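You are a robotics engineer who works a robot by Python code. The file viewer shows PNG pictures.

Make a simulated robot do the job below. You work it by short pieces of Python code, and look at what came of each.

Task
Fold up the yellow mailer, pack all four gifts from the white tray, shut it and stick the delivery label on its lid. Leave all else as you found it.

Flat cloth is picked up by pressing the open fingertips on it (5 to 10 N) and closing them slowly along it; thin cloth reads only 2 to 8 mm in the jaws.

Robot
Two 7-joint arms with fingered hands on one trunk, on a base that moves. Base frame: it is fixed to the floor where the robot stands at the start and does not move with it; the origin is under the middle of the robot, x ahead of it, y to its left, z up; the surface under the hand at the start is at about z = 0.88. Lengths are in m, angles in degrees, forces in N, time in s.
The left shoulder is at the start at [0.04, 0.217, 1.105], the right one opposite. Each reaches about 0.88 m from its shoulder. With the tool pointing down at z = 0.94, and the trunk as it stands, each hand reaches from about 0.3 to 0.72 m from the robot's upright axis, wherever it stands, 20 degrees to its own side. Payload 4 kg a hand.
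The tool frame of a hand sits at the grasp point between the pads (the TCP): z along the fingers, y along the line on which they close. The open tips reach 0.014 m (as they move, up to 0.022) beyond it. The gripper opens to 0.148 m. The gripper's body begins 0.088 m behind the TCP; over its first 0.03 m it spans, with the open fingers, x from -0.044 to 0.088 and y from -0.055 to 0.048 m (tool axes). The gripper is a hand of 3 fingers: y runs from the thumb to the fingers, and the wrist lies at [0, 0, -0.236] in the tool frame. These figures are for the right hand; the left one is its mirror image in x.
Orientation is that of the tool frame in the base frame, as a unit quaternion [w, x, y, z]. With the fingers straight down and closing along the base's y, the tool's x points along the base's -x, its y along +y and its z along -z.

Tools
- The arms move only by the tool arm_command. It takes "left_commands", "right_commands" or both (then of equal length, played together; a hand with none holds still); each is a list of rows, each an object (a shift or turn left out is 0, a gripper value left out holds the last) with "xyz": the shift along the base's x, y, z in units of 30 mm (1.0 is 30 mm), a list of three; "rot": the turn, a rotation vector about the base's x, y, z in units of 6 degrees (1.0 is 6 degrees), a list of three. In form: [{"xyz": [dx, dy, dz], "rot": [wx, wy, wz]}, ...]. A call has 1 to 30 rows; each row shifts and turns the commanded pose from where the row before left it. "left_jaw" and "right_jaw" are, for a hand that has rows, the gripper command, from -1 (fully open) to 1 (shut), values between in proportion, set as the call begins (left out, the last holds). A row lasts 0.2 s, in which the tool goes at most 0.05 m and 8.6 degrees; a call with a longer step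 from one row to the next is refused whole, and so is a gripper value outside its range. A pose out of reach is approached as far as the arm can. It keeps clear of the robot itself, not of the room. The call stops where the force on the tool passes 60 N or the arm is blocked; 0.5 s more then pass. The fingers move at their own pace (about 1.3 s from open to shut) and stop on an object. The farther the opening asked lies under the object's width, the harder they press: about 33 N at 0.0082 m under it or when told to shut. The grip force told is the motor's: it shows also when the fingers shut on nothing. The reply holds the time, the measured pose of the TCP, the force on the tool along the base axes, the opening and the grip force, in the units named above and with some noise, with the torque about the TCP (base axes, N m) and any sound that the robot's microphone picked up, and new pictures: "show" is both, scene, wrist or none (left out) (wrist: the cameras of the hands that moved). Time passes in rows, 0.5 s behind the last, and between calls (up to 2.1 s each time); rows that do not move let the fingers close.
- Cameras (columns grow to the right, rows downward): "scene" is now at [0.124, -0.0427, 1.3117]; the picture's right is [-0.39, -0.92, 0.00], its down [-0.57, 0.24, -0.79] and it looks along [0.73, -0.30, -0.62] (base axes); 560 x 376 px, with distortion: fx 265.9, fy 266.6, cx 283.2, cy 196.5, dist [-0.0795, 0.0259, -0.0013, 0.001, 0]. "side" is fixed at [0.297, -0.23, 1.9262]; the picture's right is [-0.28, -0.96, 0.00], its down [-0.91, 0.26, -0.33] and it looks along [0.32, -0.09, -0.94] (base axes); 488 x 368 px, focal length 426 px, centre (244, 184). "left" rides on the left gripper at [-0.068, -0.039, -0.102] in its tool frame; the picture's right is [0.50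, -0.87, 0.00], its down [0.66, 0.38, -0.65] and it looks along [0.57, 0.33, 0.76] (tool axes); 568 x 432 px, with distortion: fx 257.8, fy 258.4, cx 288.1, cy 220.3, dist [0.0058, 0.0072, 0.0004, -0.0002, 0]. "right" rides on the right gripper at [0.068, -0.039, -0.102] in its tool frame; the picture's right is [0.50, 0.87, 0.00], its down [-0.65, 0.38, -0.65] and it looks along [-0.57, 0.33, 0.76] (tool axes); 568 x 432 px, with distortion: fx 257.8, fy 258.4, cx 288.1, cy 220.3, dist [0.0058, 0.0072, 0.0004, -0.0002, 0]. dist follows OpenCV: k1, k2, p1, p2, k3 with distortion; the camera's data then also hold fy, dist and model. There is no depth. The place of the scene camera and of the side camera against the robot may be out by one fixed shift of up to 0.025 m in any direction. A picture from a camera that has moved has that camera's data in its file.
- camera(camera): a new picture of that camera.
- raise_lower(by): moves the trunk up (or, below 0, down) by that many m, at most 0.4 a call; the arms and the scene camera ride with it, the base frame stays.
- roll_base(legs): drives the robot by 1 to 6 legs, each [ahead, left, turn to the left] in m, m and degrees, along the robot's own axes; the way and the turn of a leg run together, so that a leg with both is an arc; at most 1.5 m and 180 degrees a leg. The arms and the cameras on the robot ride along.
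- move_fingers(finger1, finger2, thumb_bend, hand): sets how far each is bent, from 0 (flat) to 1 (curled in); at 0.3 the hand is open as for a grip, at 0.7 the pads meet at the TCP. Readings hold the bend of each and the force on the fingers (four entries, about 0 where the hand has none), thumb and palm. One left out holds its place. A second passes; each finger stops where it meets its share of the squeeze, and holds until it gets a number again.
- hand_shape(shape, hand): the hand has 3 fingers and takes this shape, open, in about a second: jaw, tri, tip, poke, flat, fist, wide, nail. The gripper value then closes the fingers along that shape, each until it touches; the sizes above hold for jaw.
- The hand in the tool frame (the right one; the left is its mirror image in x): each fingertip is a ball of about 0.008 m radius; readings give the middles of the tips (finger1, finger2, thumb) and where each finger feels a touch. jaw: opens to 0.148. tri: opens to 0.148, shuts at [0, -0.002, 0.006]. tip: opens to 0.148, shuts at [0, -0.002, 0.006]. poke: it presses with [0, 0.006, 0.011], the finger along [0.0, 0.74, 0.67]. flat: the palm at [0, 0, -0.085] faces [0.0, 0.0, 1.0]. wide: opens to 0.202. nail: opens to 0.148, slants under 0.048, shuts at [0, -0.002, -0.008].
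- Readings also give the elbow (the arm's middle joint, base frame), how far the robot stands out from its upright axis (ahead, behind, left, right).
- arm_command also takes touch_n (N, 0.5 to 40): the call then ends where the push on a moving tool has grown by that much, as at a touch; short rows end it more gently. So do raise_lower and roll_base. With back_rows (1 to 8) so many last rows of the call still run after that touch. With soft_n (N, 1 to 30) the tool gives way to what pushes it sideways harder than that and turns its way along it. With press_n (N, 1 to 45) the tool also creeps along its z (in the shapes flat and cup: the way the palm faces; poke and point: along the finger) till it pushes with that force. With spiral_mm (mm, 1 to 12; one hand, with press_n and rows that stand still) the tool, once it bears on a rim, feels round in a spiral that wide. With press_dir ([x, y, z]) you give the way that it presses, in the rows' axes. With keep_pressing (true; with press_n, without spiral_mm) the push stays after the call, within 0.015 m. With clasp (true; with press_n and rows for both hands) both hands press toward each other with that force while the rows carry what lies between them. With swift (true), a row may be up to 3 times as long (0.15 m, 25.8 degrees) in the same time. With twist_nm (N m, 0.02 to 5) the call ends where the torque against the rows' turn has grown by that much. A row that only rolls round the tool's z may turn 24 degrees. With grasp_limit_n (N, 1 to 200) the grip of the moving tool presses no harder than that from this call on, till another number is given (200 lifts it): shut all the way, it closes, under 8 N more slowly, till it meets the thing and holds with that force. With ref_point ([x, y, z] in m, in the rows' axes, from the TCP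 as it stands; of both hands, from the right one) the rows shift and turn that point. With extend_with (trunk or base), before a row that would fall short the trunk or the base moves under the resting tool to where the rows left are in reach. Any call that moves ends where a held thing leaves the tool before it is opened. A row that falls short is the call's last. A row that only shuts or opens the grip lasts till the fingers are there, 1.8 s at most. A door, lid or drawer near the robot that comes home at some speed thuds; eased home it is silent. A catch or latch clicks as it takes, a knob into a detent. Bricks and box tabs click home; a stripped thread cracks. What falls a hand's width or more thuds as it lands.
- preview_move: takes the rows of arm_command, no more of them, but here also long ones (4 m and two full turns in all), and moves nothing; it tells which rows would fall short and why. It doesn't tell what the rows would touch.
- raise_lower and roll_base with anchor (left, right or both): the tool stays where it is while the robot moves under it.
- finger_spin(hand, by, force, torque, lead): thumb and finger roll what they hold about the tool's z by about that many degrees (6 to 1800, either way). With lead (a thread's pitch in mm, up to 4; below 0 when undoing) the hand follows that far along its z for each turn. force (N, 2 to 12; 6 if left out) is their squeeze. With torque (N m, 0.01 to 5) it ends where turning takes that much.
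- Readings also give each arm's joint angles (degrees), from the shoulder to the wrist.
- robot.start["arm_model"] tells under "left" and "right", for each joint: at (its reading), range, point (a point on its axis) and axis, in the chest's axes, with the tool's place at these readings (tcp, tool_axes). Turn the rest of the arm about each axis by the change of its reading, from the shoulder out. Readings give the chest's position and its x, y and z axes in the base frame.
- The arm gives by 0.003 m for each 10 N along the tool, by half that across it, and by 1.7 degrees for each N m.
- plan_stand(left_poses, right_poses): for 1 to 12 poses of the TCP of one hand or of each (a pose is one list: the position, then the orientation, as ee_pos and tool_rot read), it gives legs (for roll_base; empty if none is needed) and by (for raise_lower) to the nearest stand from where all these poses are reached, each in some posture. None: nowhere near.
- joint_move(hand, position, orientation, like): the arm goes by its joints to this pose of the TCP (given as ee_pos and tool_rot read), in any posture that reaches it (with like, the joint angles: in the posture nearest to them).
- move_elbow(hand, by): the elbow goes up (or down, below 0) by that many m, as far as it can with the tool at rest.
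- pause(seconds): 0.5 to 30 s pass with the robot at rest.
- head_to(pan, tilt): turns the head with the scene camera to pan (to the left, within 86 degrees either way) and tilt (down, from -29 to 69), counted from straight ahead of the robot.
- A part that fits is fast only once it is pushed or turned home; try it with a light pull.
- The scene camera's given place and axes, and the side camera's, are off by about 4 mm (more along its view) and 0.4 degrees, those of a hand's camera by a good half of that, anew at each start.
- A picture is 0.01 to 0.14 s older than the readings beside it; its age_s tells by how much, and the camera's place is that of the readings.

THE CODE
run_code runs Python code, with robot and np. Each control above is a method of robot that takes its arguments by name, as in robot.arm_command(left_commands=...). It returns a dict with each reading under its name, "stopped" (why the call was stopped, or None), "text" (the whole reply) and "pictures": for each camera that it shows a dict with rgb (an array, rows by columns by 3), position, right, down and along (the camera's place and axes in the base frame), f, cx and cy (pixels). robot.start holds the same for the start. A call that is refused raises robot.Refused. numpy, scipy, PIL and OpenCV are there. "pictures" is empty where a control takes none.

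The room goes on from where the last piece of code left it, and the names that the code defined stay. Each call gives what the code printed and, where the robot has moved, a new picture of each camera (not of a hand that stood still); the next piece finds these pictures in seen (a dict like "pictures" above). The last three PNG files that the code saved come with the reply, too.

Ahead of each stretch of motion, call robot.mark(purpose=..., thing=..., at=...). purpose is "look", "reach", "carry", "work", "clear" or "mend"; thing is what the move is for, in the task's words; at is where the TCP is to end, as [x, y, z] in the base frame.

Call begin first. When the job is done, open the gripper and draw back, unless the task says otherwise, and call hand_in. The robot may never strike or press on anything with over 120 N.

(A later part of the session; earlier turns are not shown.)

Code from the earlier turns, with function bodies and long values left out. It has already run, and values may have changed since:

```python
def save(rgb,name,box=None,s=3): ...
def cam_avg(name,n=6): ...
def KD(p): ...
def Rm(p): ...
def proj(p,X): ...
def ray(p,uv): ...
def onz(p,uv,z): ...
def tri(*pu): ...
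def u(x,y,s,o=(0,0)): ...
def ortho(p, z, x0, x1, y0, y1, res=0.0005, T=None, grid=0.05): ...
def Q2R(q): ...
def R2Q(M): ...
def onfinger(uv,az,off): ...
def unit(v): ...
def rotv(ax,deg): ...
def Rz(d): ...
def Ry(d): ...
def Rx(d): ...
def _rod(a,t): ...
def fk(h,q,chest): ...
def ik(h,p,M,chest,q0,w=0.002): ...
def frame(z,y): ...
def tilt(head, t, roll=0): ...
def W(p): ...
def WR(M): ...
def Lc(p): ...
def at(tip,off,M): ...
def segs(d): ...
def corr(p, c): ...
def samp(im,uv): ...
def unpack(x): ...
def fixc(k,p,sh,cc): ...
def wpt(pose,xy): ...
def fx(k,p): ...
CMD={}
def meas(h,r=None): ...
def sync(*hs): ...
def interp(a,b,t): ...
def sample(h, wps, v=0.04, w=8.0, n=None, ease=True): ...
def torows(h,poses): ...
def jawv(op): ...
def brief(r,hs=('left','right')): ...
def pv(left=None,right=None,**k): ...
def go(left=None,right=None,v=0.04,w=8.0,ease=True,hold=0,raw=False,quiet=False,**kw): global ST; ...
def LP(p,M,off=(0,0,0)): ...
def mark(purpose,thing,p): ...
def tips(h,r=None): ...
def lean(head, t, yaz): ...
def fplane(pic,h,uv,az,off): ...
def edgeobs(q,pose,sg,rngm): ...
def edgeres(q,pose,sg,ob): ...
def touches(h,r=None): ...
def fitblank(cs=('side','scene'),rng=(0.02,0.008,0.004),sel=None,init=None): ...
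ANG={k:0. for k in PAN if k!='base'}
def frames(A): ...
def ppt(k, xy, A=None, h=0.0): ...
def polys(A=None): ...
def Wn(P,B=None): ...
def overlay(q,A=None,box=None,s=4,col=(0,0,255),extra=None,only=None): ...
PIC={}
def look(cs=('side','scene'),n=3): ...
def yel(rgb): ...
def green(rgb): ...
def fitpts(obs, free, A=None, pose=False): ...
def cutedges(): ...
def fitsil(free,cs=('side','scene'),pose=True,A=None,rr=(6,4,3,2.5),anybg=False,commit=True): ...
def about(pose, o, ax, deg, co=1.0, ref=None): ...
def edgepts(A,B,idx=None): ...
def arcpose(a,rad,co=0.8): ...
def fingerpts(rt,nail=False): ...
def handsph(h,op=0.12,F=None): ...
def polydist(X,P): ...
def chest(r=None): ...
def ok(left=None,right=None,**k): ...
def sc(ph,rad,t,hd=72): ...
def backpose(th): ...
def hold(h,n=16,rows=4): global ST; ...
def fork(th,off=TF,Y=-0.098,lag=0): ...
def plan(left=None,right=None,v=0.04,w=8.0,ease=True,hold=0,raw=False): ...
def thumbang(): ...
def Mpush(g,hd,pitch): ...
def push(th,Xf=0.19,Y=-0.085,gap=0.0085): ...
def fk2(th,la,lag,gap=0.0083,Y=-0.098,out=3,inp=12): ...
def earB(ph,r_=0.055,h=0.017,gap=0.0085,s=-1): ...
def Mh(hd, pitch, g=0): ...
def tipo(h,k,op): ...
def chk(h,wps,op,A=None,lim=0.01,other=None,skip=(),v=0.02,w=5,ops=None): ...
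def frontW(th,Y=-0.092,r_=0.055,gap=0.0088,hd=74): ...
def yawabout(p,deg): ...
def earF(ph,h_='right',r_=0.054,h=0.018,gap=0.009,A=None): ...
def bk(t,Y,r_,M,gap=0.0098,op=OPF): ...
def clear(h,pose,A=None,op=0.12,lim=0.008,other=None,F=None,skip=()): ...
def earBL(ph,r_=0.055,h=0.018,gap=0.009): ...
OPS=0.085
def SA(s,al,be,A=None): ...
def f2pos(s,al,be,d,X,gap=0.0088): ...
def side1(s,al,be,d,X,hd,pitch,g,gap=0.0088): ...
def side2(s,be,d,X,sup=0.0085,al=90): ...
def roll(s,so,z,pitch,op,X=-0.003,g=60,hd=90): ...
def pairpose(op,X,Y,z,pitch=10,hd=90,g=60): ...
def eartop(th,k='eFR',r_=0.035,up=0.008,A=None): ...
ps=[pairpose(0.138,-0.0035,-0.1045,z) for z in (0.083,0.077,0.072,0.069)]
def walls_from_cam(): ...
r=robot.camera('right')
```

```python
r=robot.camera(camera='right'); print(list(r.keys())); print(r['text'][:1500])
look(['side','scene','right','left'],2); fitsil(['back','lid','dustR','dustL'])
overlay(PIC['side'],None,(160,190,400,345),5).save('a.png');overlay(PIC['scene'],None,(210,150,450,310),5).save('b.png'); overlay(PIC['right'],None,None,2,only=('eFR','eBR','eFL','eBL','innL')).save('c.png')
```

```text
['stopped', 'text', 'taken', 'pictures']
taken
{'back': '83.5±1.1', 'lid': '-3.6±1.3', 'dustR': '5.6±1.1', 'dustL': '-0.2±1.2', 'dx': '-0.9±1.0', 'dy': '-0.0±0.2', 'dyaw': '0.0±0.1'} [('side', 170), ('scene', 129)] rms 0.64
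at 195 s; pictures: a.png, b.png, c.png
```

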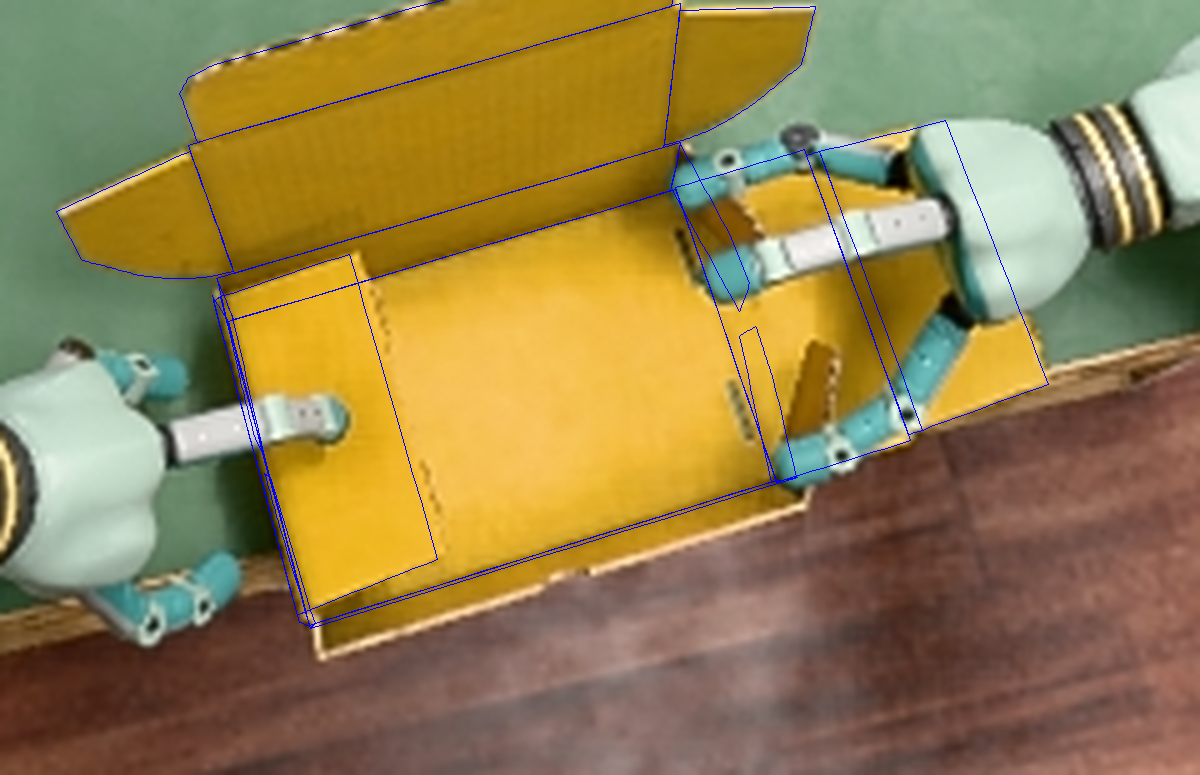

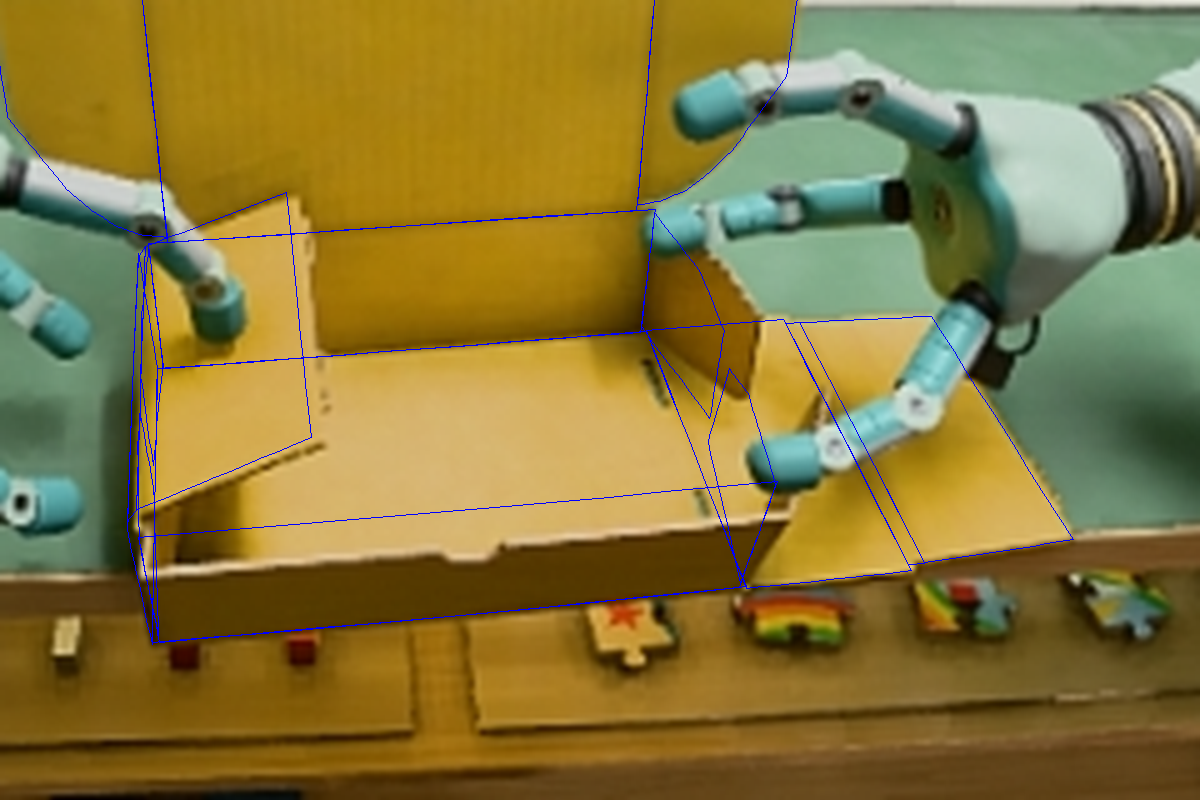

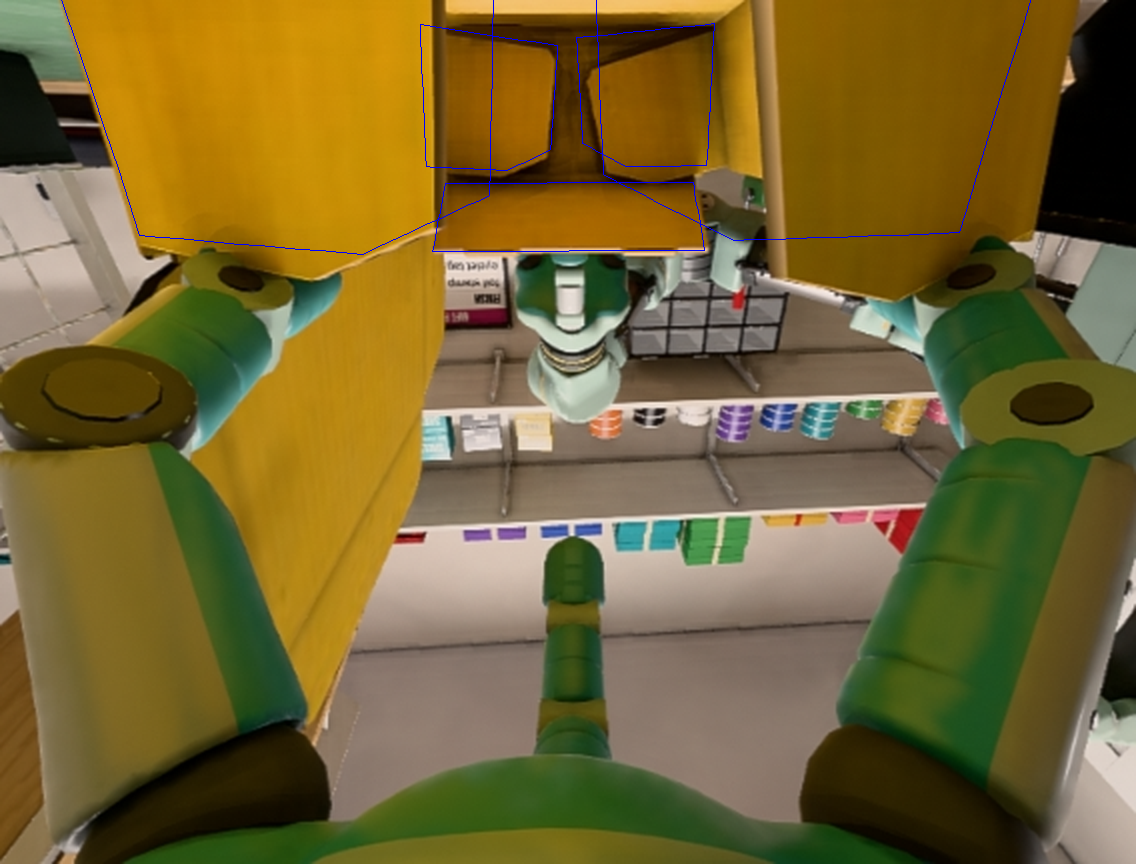

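```python
r=robot.pause(seconds=0.5); ST=r; brief(r); print(Lc(tips('right')).round(4),touches('right'),r['right_bend'])
ANG.update(front=75,eFR=55,eBR=62,eFL=88,eBL=88)
FR=[(-0.1395,-0.1122),(-0.1365,-0.1575),(-0.1235,-0.1817)]
obs=[('right','eFR',FR[0],(1033/2,238/2)),('right','eFR',FR[1],(895/2,300/2)),('right','eFR',FR[2],(787/2,279/2)),
     ('right','eBR',(0.1395,-0.1122),(140/2,246/2)),('right','eBR',(0.1365,-0.1575),(318/2,277/2)),('right','eBR',(0.1235,-0.1817),(437/2,229/2)),
     ('side','front',(-0.1418,0.1122),(160+321/5-.5,190+657/5-.5)),('side','front',(-0.1418,-0.1122),(160+806/5-.5,190+505/5-.5))]
A,_=fitpts(obs,['front','back','eFR','eBR'],pose=False); A2,_=fitpts(obs,['front','back','eFR','eBR'],pose=True)
```

```text
t 195.7 stopped: None
  left L [-0.0008  0.1297  0.0717] err [ 1.3 -0.6  1.8] 0.4deg F [-0.1, 0.6, 1.3] ff [0.0, 1.8, 0.1, 0.0, 0.0, 0.0] op 0.085 q [75, 44, -60, 105, -109, 95, 65]
  right L [-0.003  -0.1056  0.1088] err [-0.4  0.2  8. ] 0.4deg F [-1.8, -0.5, 12.9] ff [6.7, 0.0, 0.0, 0.0, 6.5, 0.1] op 0.1213 q [57, 42, -45, 82, -69, 88, 24]
  > left_mean force: [-0.24, 1.33, 1.41]
  > left_touch: [-, [0.0449, 0.0262, 0.0156], -]
  > right_mean force: [-2.01, -1.64, 13.29]
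  > right_touch: [[0.0679, 0.0344, -0.0062], -, [0.0059, -0.0735, -0.0072]]
[[-0.0646 -0.107   0.0751]
 [-0.0024 -0.0878  0.1737]
 [ 0.0555 -0.1052  0.0747]] [(0, [-0.0667, -0.1192, 0.069], [0.0081, -0.0022, -0.011]), (2, [0.0578, -0.1194, 0.0687], [0.0061, -0.0061, -0.013])] [0.36, 0.38, 0.37]
{'front': 74.0, 'back': 81.6, 'eFR': 57.0, 'eBR': 68.6} res [1.1, -10.3, -0.3, -2.8, 0.5, -4.2, -6.6, -6.6, -1.7, -3.6, -0.2, -6.5, -0.3, 0.8, 0.3, 0.8]
{'front': 75.3, 'back': 81.2, 'eFR': 57.0, 'eBR': 68.0, 'dx': -2.6, 'dy': -0.7, 'dyaw': 0.7} res [3.9, -8.6, 0.4, -3.0, 0.3, -7.0, -4.1, -6.9, -1.2, -2.5, -0.1, -4.5, 0.8, 1.7, 1.0, 0.5]
at 196 s; pictures: scene, side
```

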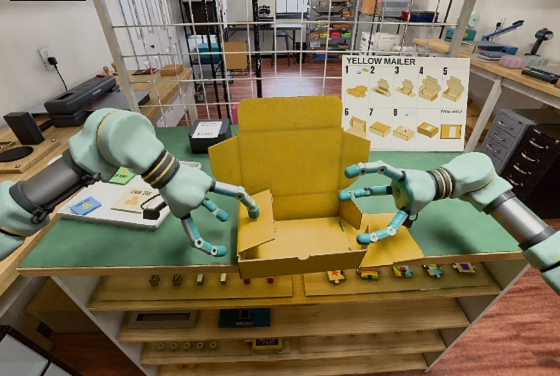

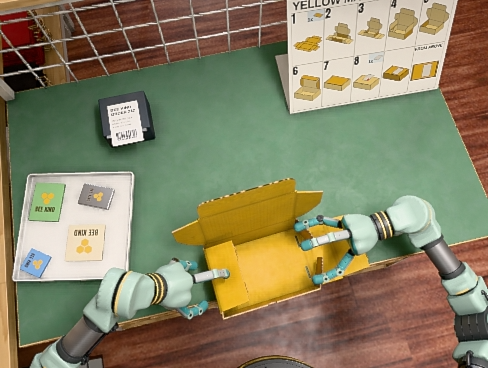

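```python
p,M=CMD['right']; d=WR(np.eye(3))@[0.005,0.005,-0.006]
mark('work','yellow mailer',meas('right')[0]+d)
r=go(right=[(p+d*0.6,M),(p+d,M)],raw=True,quiet=True); print(r['right_ft_force'],r['right_finger forces'],r['right_bend'])
r=robot.move_fingers(hand='right',finger1=0.445,thumb_bend=0.445); ST=r; brief(r); print(Lc(tips('right')).round(4),touches('right'),r['right_bend'])
ANG.update(front=86,back=87,eFR=68,eBR=78)
look(['side','scene','right','left'],2); fitsil(['back','lid','dustR','dustL'],pose=False)
overlay(PIC['side'],None,(160,190,400,345),5).save('a.png');overlay(PIC['scene'],None,(210,150,450,310),5).save('b.png'); overlay(PIC['right'],None,None,2,only=('eFR','eBR','eFL','eBL','innL')).save('c.png')
```

```text
t 196.8 stopped: stopped in row 2 (right hand): the held thing left the tool; the commanded pose is now the measured one
  left L [0.0013 0.1308 0.07  ] err [3.4 0.5 0.1] 0.4deg F [-0.4, 1.1, 1.3] ff [0.0, 1.7, 0.0, 0.0, 0.0, 0.0] op 0.0857 q [75, 44, -60, 105, -109, 95, 65]
  right L [-0.0027 -0.1066  0.1097] err [-5.1 -5.8 14.9] 0.4deg F [0.3, -0.7, 6.5] ff [4.7, 0.0, 0.0, 0.0, 1.1, 0.1] op 0.118 q [57, 42, -45, 82, -69, 87, 25]
  > left_touch: [-, [0.0457, 0.0265, 0.0156], -]
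  > right_touch: [[0.0682, 0.0291, -0.0065], -, [0.0068, -0.0737, -0.0075]]
  > right joints allow a turn about the tool's z of: [200.0, -190.0]
  > stopped in row 2 (right hand): the held thing left the tool; the commanded pose is now the measured one
[0.3, -0.7, 6.5] [4.7, 0.0, 0.0, 0.0, 1.1, 0.1] [0.39, 0.38, 0.38]
t 198.1 stopped: None
  left L [-0.0001  0.1299  0.0711] err [ 2.  -0.4  1.2] 0.4deg F [-0.4, 0.0, 1.2] ff [0.0, 1.6, 0.0, 0.0, 0.0, 0.0] op 0.0851 q [75, 44, -60, 105, -109, 95, 66]
  right L [-0.0032 -0.1062  0.1085] err [-0.5  0.4 -1.2] 0.3deg F [0.1, -0.7, -0.7] ff [0.0, 0.0, 0.1, 0.0, 0.1, 0.0] op 0.0768 q [57, 42, -45, 82, -68, 87, 24]
  > left_mean force: [-0.11, 0.54, 1.45]
  > left_touch: [-, [0.0445, 0.0273, 0.0149], -]
  > right_mean force: [0.37, 0.06, 1.02]
[[-0.0488 -0.105   0.0831]
 [-0.0026 -0.0885  0.1734]
 [ 0.0424 -0.1043  0.0813]] [] [0.46, 0.38, 0.44]
{'back': '83.0±0.8', 'lid': '-3.3±1.0', 'dustR': '4.1±1.3', 'dustL': '-3.2±1.2', 'dx': '0.0±0.0', 'dy': '0.0±0.0', 'dyaw': '-0.0±0.0'} [('side', 119), ('scene', 129)] rms 0.75
at 198 s; pictures: scene, right, side, a.png, b.png, c.png
```

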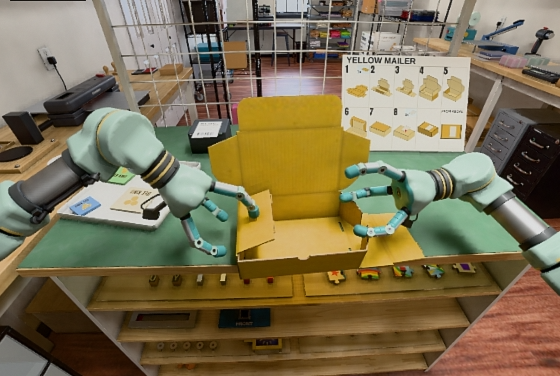

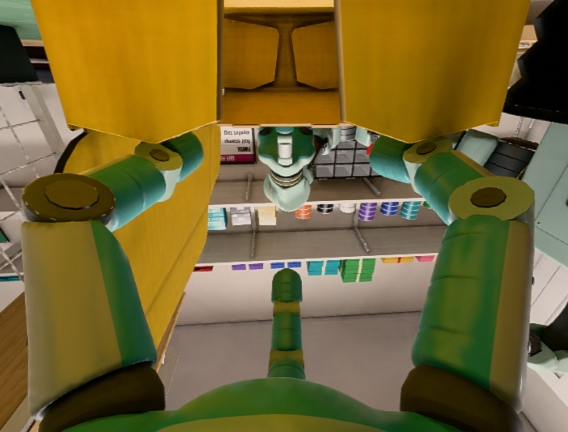

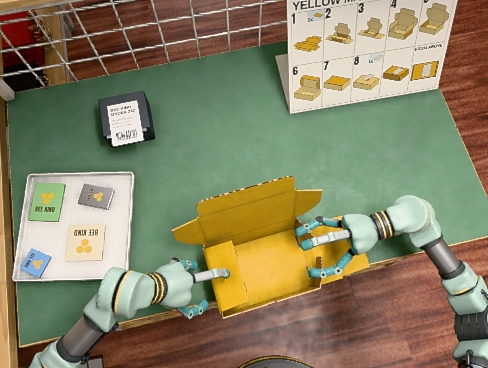

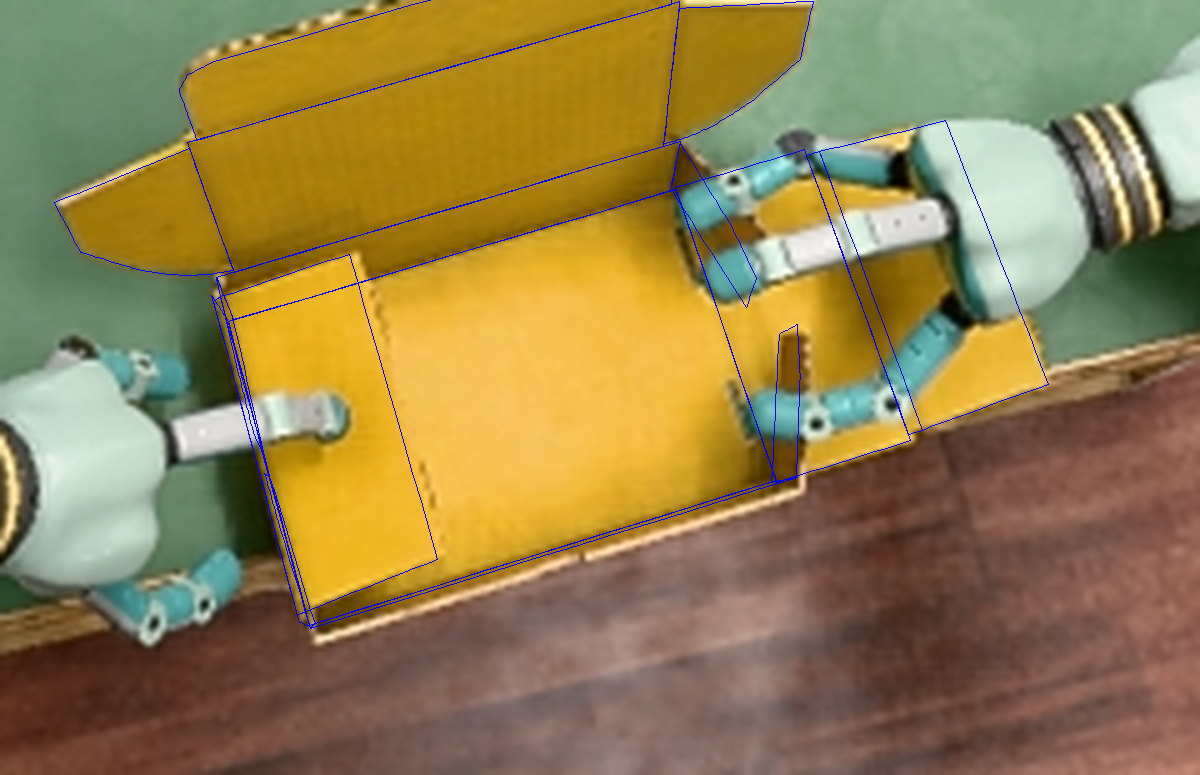

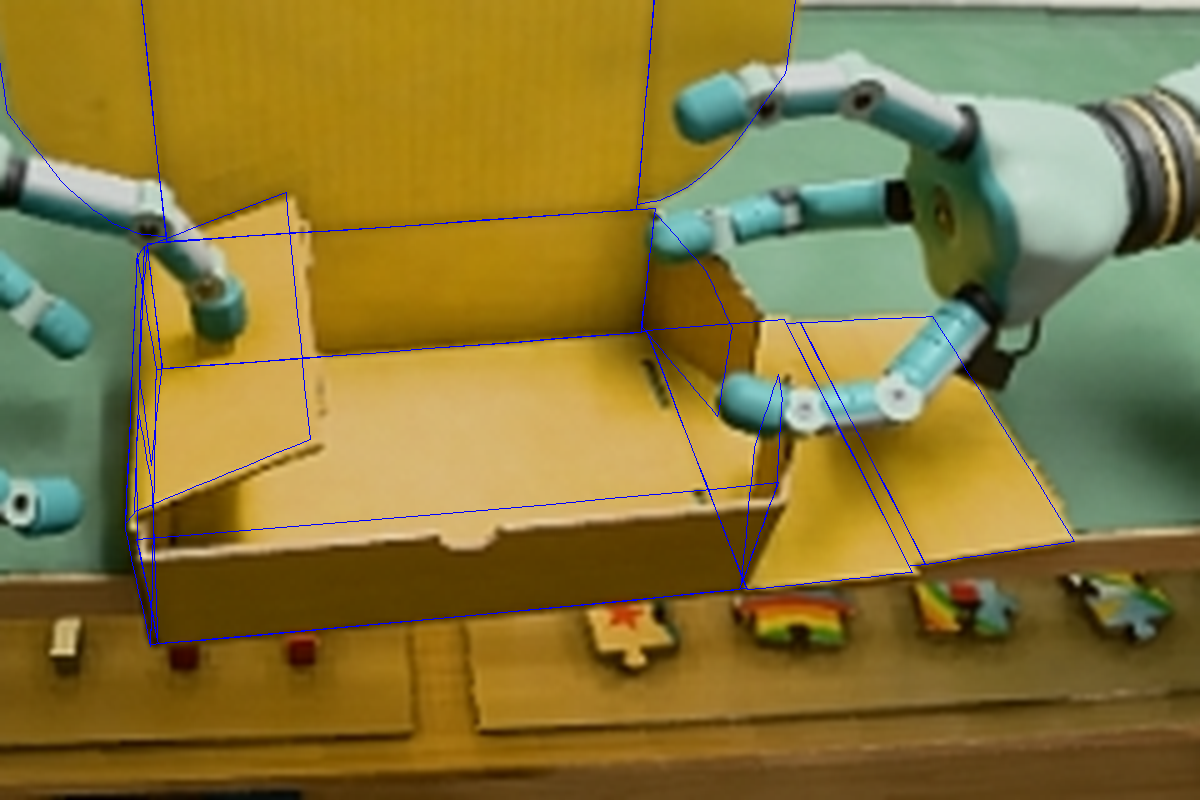

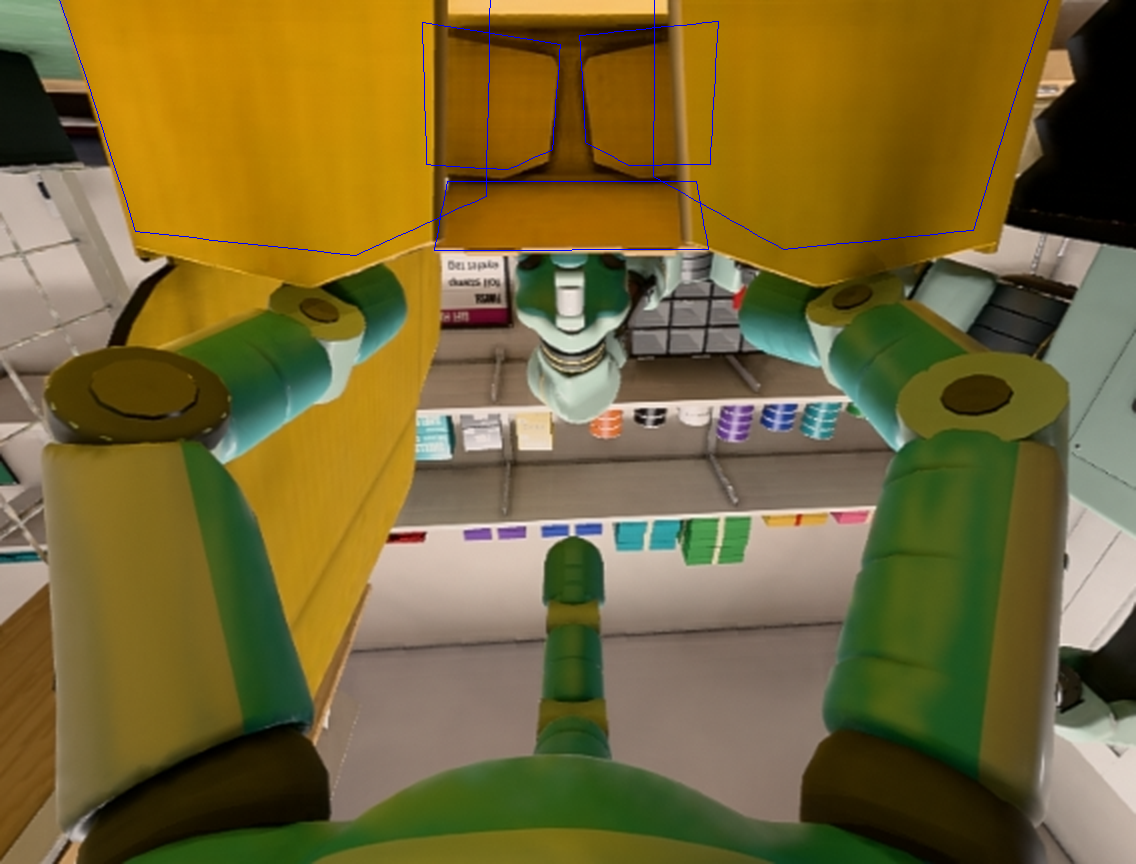

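```python
sync('right'); p,M=CMD['right']; Rb=WR(np.eye(3))
ps=[(p+Rb@d,M) for d in ([0,-0.006,-0.003],[0,-0.008,-0.009],[0,-0.008,-0.015],[0,-0.008,-0.019])]
mark('work','yellow mailer',ps[-2][0])
r=go(right=ps,raw=True,quiet=True); print(r['right_ft_force'],r['right_finger forces'],r['right_bend'],touches('right'))
assert not r['stopped'] and min(r['right_finger forces'][0],r['right_finger forces'][4])>3
b=r['right_bend']
r=robot.move_fingers(hand='right',finger1=0.50,thumb_bend=0.478); ST=r; brief(r); print(Lc(tips('right')).round(4),touches('right'),r['right_bend'])
ANG.update(front=86,back=87,eFR=66,eBR=64)
look(['side','scene','right','left'],2); fitsil(['back','lid','dustR','dustL'],pose=False)
overlay(PIC['side'],None,(160,190,400,345),5).save('a.png');overlay(PIC['scene'],None,(210,150,450,310),5).save('b.png'); overlay(PIC['right'],None,None,2,only=('eFR','eBR','eFL','eBL','innL')).save('c.png')
```

```text
[-1.0, -2.4, 15.5] [7.4, 0.1, 0.0, 0.0, 8.1, 0.0] [0.48, 0.38, 0.48] [(0, [-0.0549, -0.1287, 0.0685], [0.0139, -0.0001, -0.0117]), (2, [0.0414, -0.1289, 0.0663], [0.0067, -0.0057, -0.013])]
t 200.4 stopped: None
  left L [-0.0005  0.1302  0.0716] err [ 1.6 -0.1  1.7] 0.4deg F [-0.7, 1.0, 2.5] ff [0.1, 2.1, 0.0, 0.0, 0.0, 0.0] op 0.085 q [75, 44, -60, 105, -109, 95, 65]
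  right L [-0.0027 -0.1161  0.0976] err [ 0.5 -1.9  8.1] 0.3deg F [-0.8, -2.6, 17.1] ff [10.9, 0.0, 0.0, 0.0, 6.4, 0.0] op 0.0614 q [56, 43, -46, 80, -68, 89, 21]
  > left_mean force: [0.44, 0.28, 1.82]
  > left_touch: [-, [0.0445, 0.0263, 0.0152], -]
  > right_mean force: [-0.62, -1.61, 14.63]
  > right_touch: [[0.0518, 0.0183, -0.0049], -, [0.0056, -0.0587, -0.0063]]
[[-0.0351 -0.1143  0.0736]
 [-0.0024 -0.0986  0.1626]
 [ 0.0424 -0.1145  0.071 ]] [(0, [-0.0443, -0.1273, 0.0631], [0.0155, 0.0019, -0.011]), (2, [0.0455, -0.1276, 0.065], [0.0055, -0.0066, -0.0119])] [0.53, 0.38, 0.46]
{'back': '85.6±1.0', 'lid': '-0.4±1.5', 'dustR': '24.2±1.5', 'dustL': '15.5±1.4', 'dx': '0.0±0.0', 'dy': '0.0±0.0', 'dyaw': '0.0±0.0'} [('side', 129), ('scene', 139)] rms 0.90
at 200 s; pictures: scene, right, side, a.png, b.png, c.png
```

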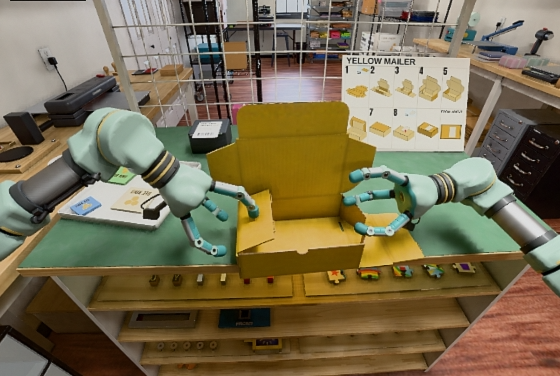

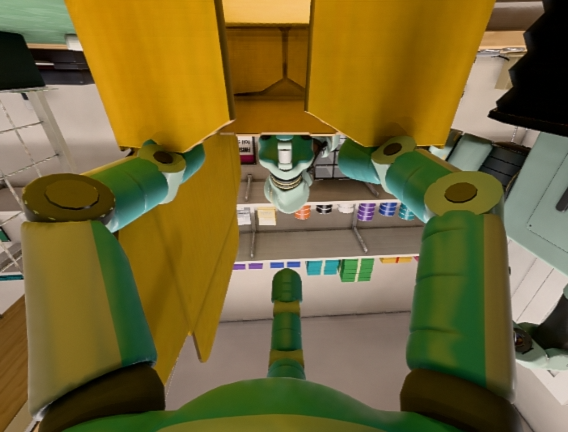

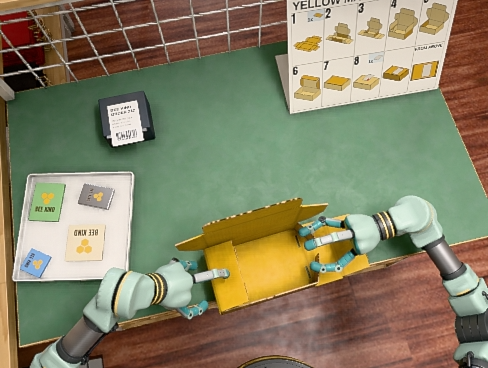

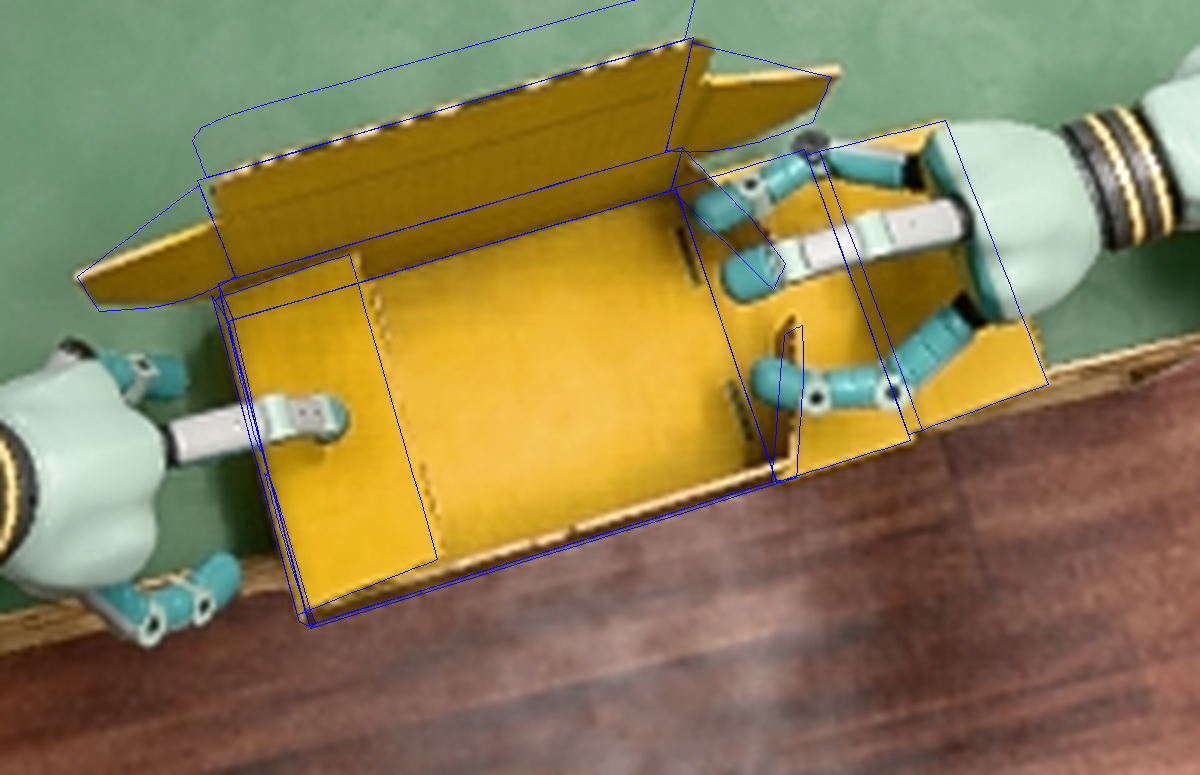

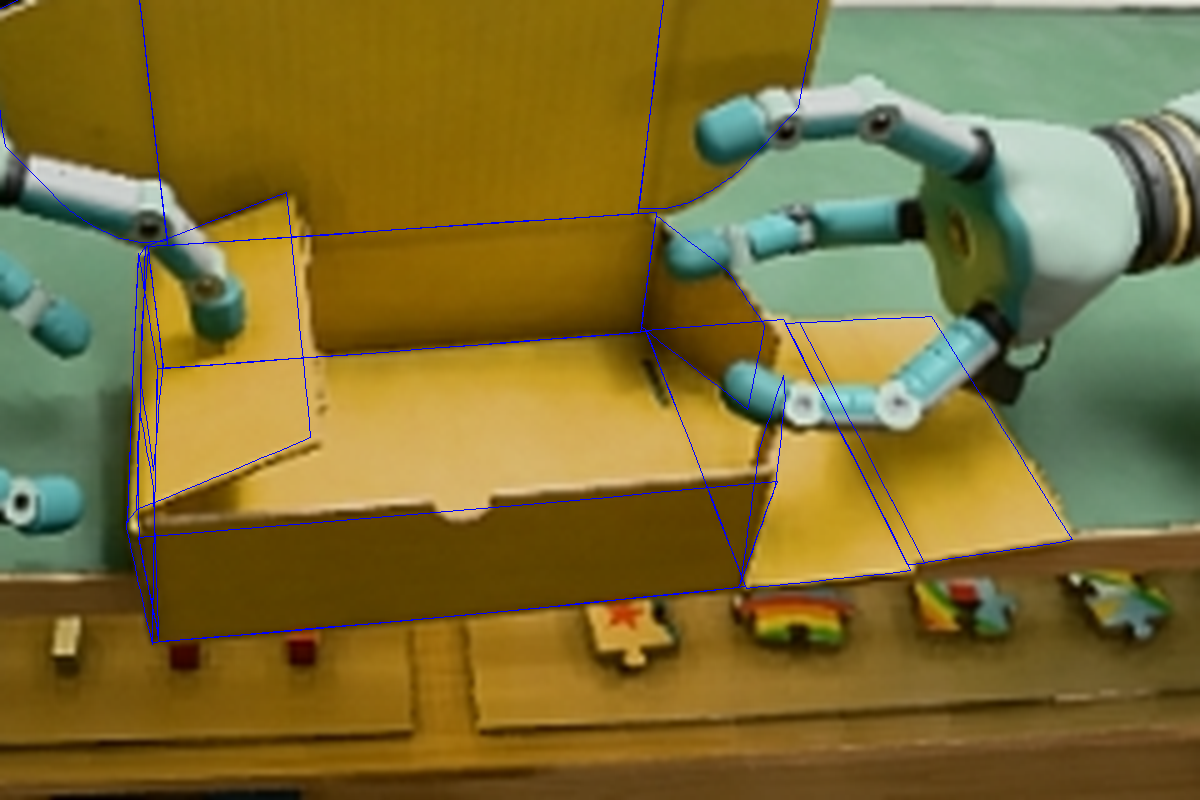

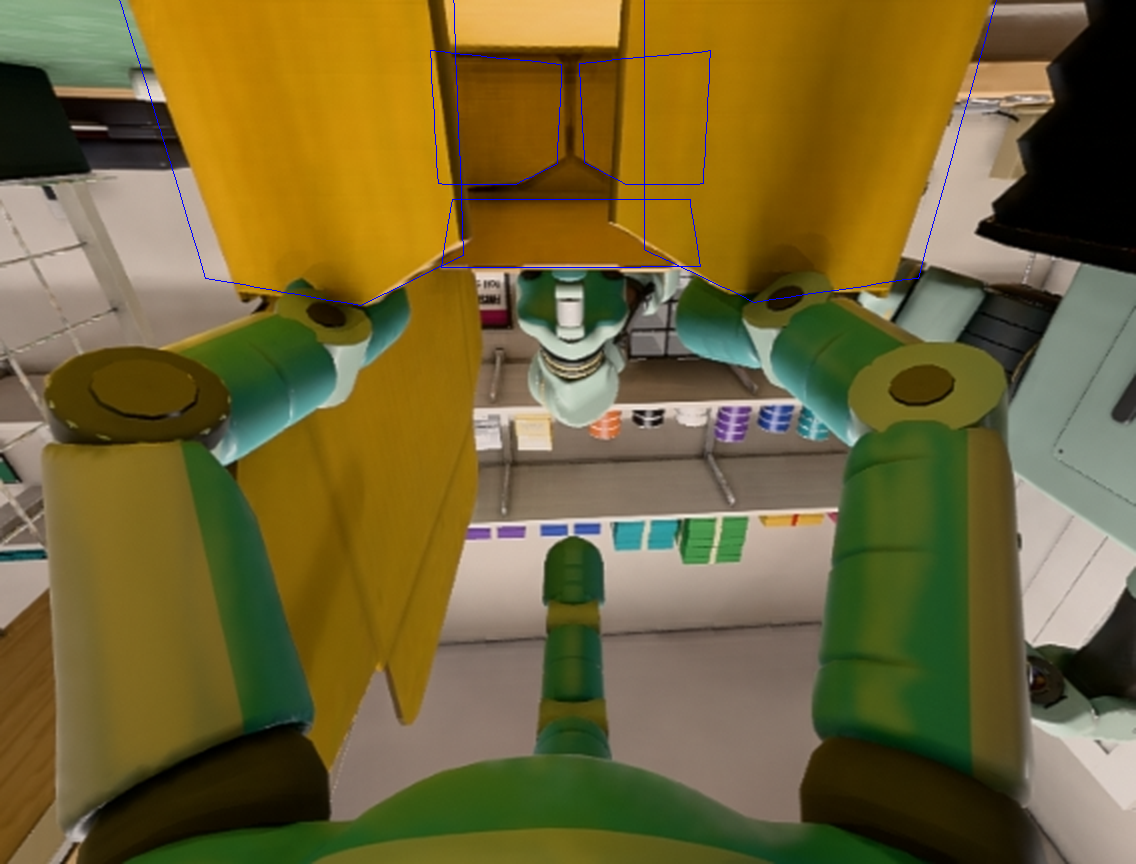

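```python
ANG.update(front=90,back=90.5,lid=1,dustR=5,dustL=0,eFR=68,eBR=64,eFL=89,eBL=89); pR=meas('right')
ps=[roll(1,-0.039,0.091,55,OPS),roll(1,-0.047,0.086,55,OPS)]+[side2(1,be,d,-0.003,sup=0.008)[0] for be,d in ((96,0.0475),(104,0.0495),(111,0.052),(115,0.054))]
print([clear('left',p,SA(1,90,be),OPS,0.012,(pR,0.08),skip=('innL','outL','eFL','eBL')) for p,be in zip(ps,(76,84,96,104,111,115))])
ok(left=ps,raw=True)
mark('work','yellow mailer',ps[-1][0])
r=go(left=ps,raw=True,touch_n=12); print(Lc(tips('left')).round(4),touches('left'),r['left_bend'])
ANG.update(SA(1,90,113))
look(['side','scene','right','left'],2); 
overlay(PIC['side'],None,(160,190,400,345),5).save('a.png');overlay(PIC['scene'],None,(210,150,450,310),5).save('b.png'); overlay(PIC['right'],None,(180,0,400,160),5,only=('eFL','eBL','innL')).save('c.png')
```

```text
[{}, {}, {}, {}, {}, {}]
preview 6 rows: every row is in reach
left fingertips at the last pose, as now bent (base frame): [[0.388, -0.169, 0.903], [0.432, -0.235, 0.939], [0.474, -0.168, 0.903]]
t 202.8 stopped: None
  left L [-0.0019  0.1065  0.0425] err [1.1 2.8 3.2] 0.7deg F [-0.1, 5.8, 5.5] ff [3.4, 2.7, 0.0, 0.0, 1.5, 0.1] op 0.0862 q [76, 39, -65, 104, -116, 97, 69]
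  right L [-0.0028 -0.1157  0.0979] err [ 0.4 -1.5  8.4] 0.2deg F [0.0, -2.1, 17.8] ff [11.1, 0.0, 0.0, 0.1, 6.5, 0.0] op 0.062 q [56, 43, -46, 80, -68, 89, 21]
  > left_touch: [[-0.0428, 0.0296, 0.0136], [0.0396, 0.0227, 0.0104], [0.0052, -0.0478, 0.0087]]
  > right_touch: [[0.0514, 0.0179, -0.005], -, [0.0055, -0.0585, -0.0065]]
  > left joints allow a turn about the tool's z of: [240.0, -130.0]
[[-0.0461  0.1263  0.0238]
 [-0.0013  0.0592  0.0617]
 [ 0.0432  0.1257  0.0246]] [(0, [-0.0489, 0.1192, 0.0196], [0.0022, 0.0045, 0.0071]), (1, [-0.0017, 0.0616, 0.0557], [-0.0045, -0.0021, 0.0041]), (2, [0.0421, 0.1193, 0.0256], [0.0047, 0.004, 0.0023])] [0.47, 0.47, 0.47]
at 203 s; pictures: scene, left, side, a.png, b.png, c.png
```

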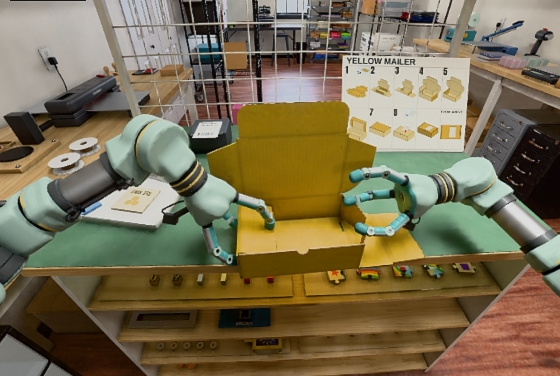

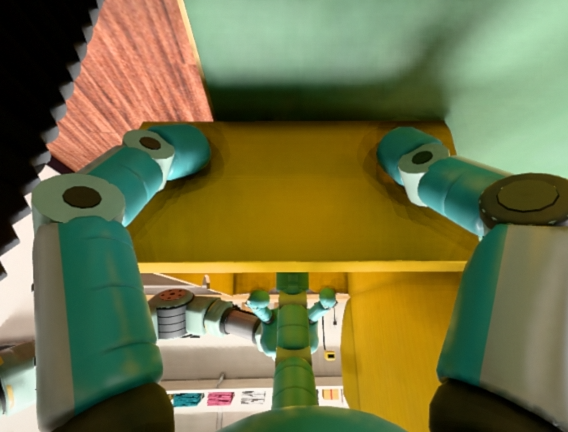

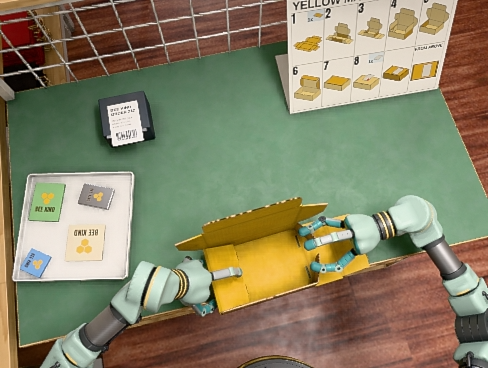

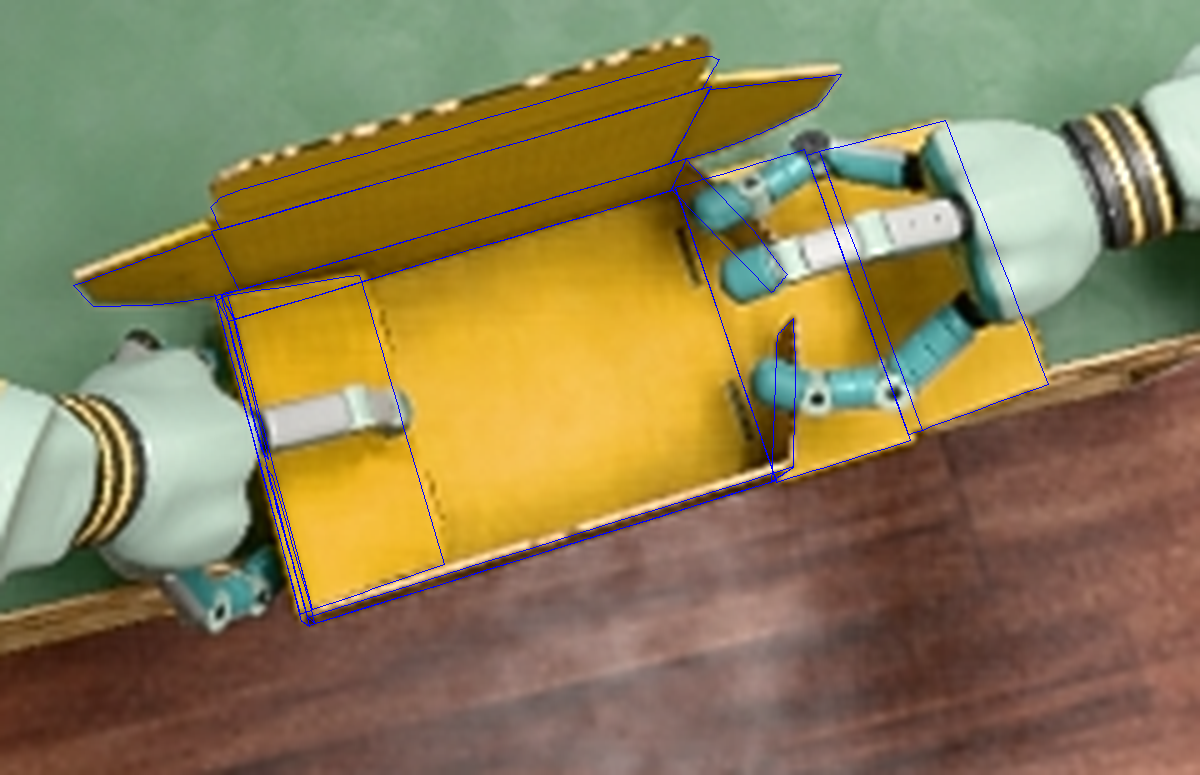

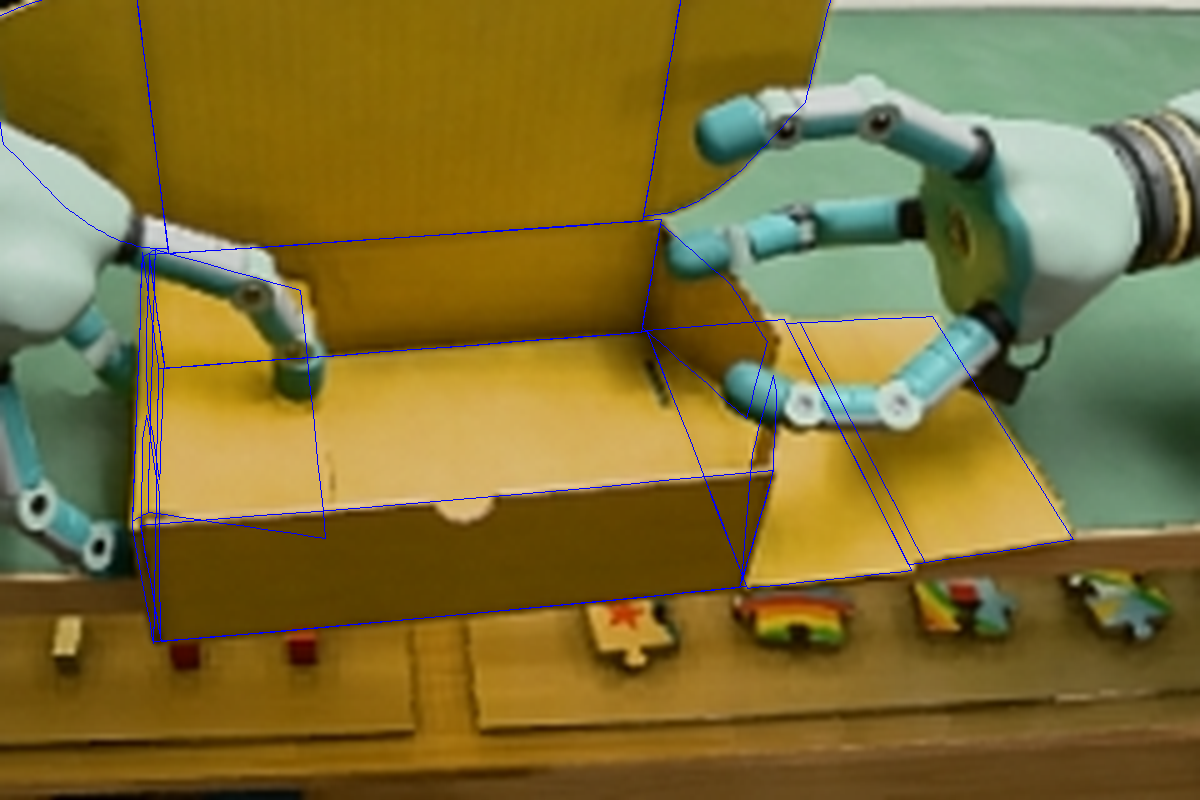

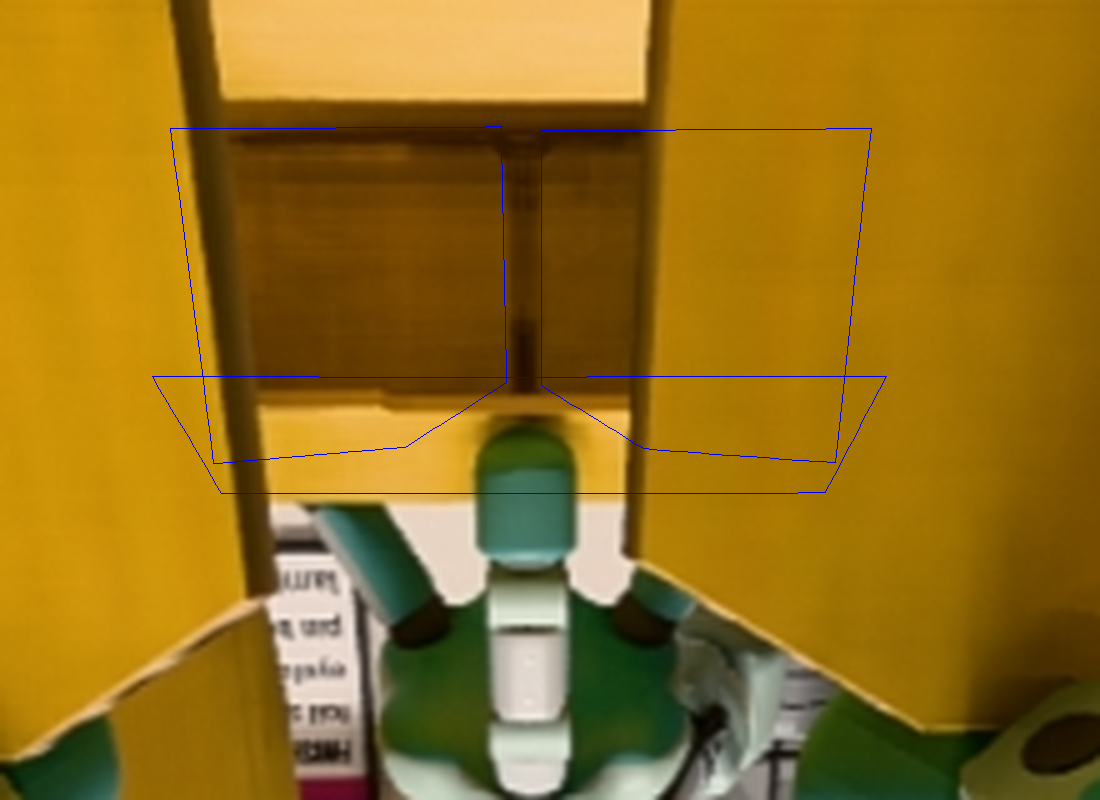

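```python
mark('work','yellow mailer',meas('left')[0])
r=robot.move_fingers(hand='left',finger2=0.61); ST=r; brief(r); print(Lc(tips('left')).round(4),touches('left'),r['left_bend'],r['left_fingertips'])
ANG.update(SA(1,88,140))
look(['side','scene','right','left'],2); 
overlay(PIC['side'],None,(160,190,400,345),5).save('a.png');overlay(PIC['scene'],None,(210,150,450,310),5).save('b.png'); overlay(PIC['right'],None,(180,0,400,160),5,only=('innL',)).save('c.png')
```

```text
t 203.9 stopped: None
  left L [-0.0021  0.1051  0.0421] err [0.9 1.4 2.8] 0.4deg F [-0.8, 4.2, 4.5] ff [4.1, 2.2, 0.0, 0.0, 1.7, 0.1] op 0.0731 q [76, 39, -66, 104, -116, 97, 69]
  right L [-0.0028 -0.1158  0.0979] err [ 0.4 -1.6  8.4] 0.0deg F [-0.4, -2.4, 17.8] ff [11.3, 0.1, 0.1, 0.0, 6.3, 0.0] op 0.0621 q [56, 43, -46, 80, -68, 89, 21]
  > left_mean force: [-0.07, 4.51, 4.51]
  > left_touch: [[-0.043, 0.0301, 0.0141], [0.0318, 0.0187, 0.0104], [0.0058, -0.0475, 0.0088]]
  > right_mean force: [-0.05, -1.79, 17.44]
  > right_touch: [[0.0509, 0.018, -0.0052], -, [0.0064, -0.0588, -0.0061]]
[[-0.0463  0.1251  0.0236]
 [-0.0021  0.0649  0.0562]
 [ 0.042   0.1254  0.0255]] [(0, [-0.0496, 0.1177, 0.019], [0.002, 0.005, 0.0076]), (1, [-0.0024, 0.0678, 0.0508], [-0.0046, -0.0022, 0.0034]), (2, [0.0419, 0.1172, 0.0254], [0.0061, 0.0036, 0.004])] [0.47, 0.51, 0.46] [[-0.045, 0.0251, 0.0065], [0.0364, 0.0209, 0.007], [-0.0003, -0.0511, 0.0048]]
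at 204 s; pictures: scene, left, side, a.png, b.png, c.png
```

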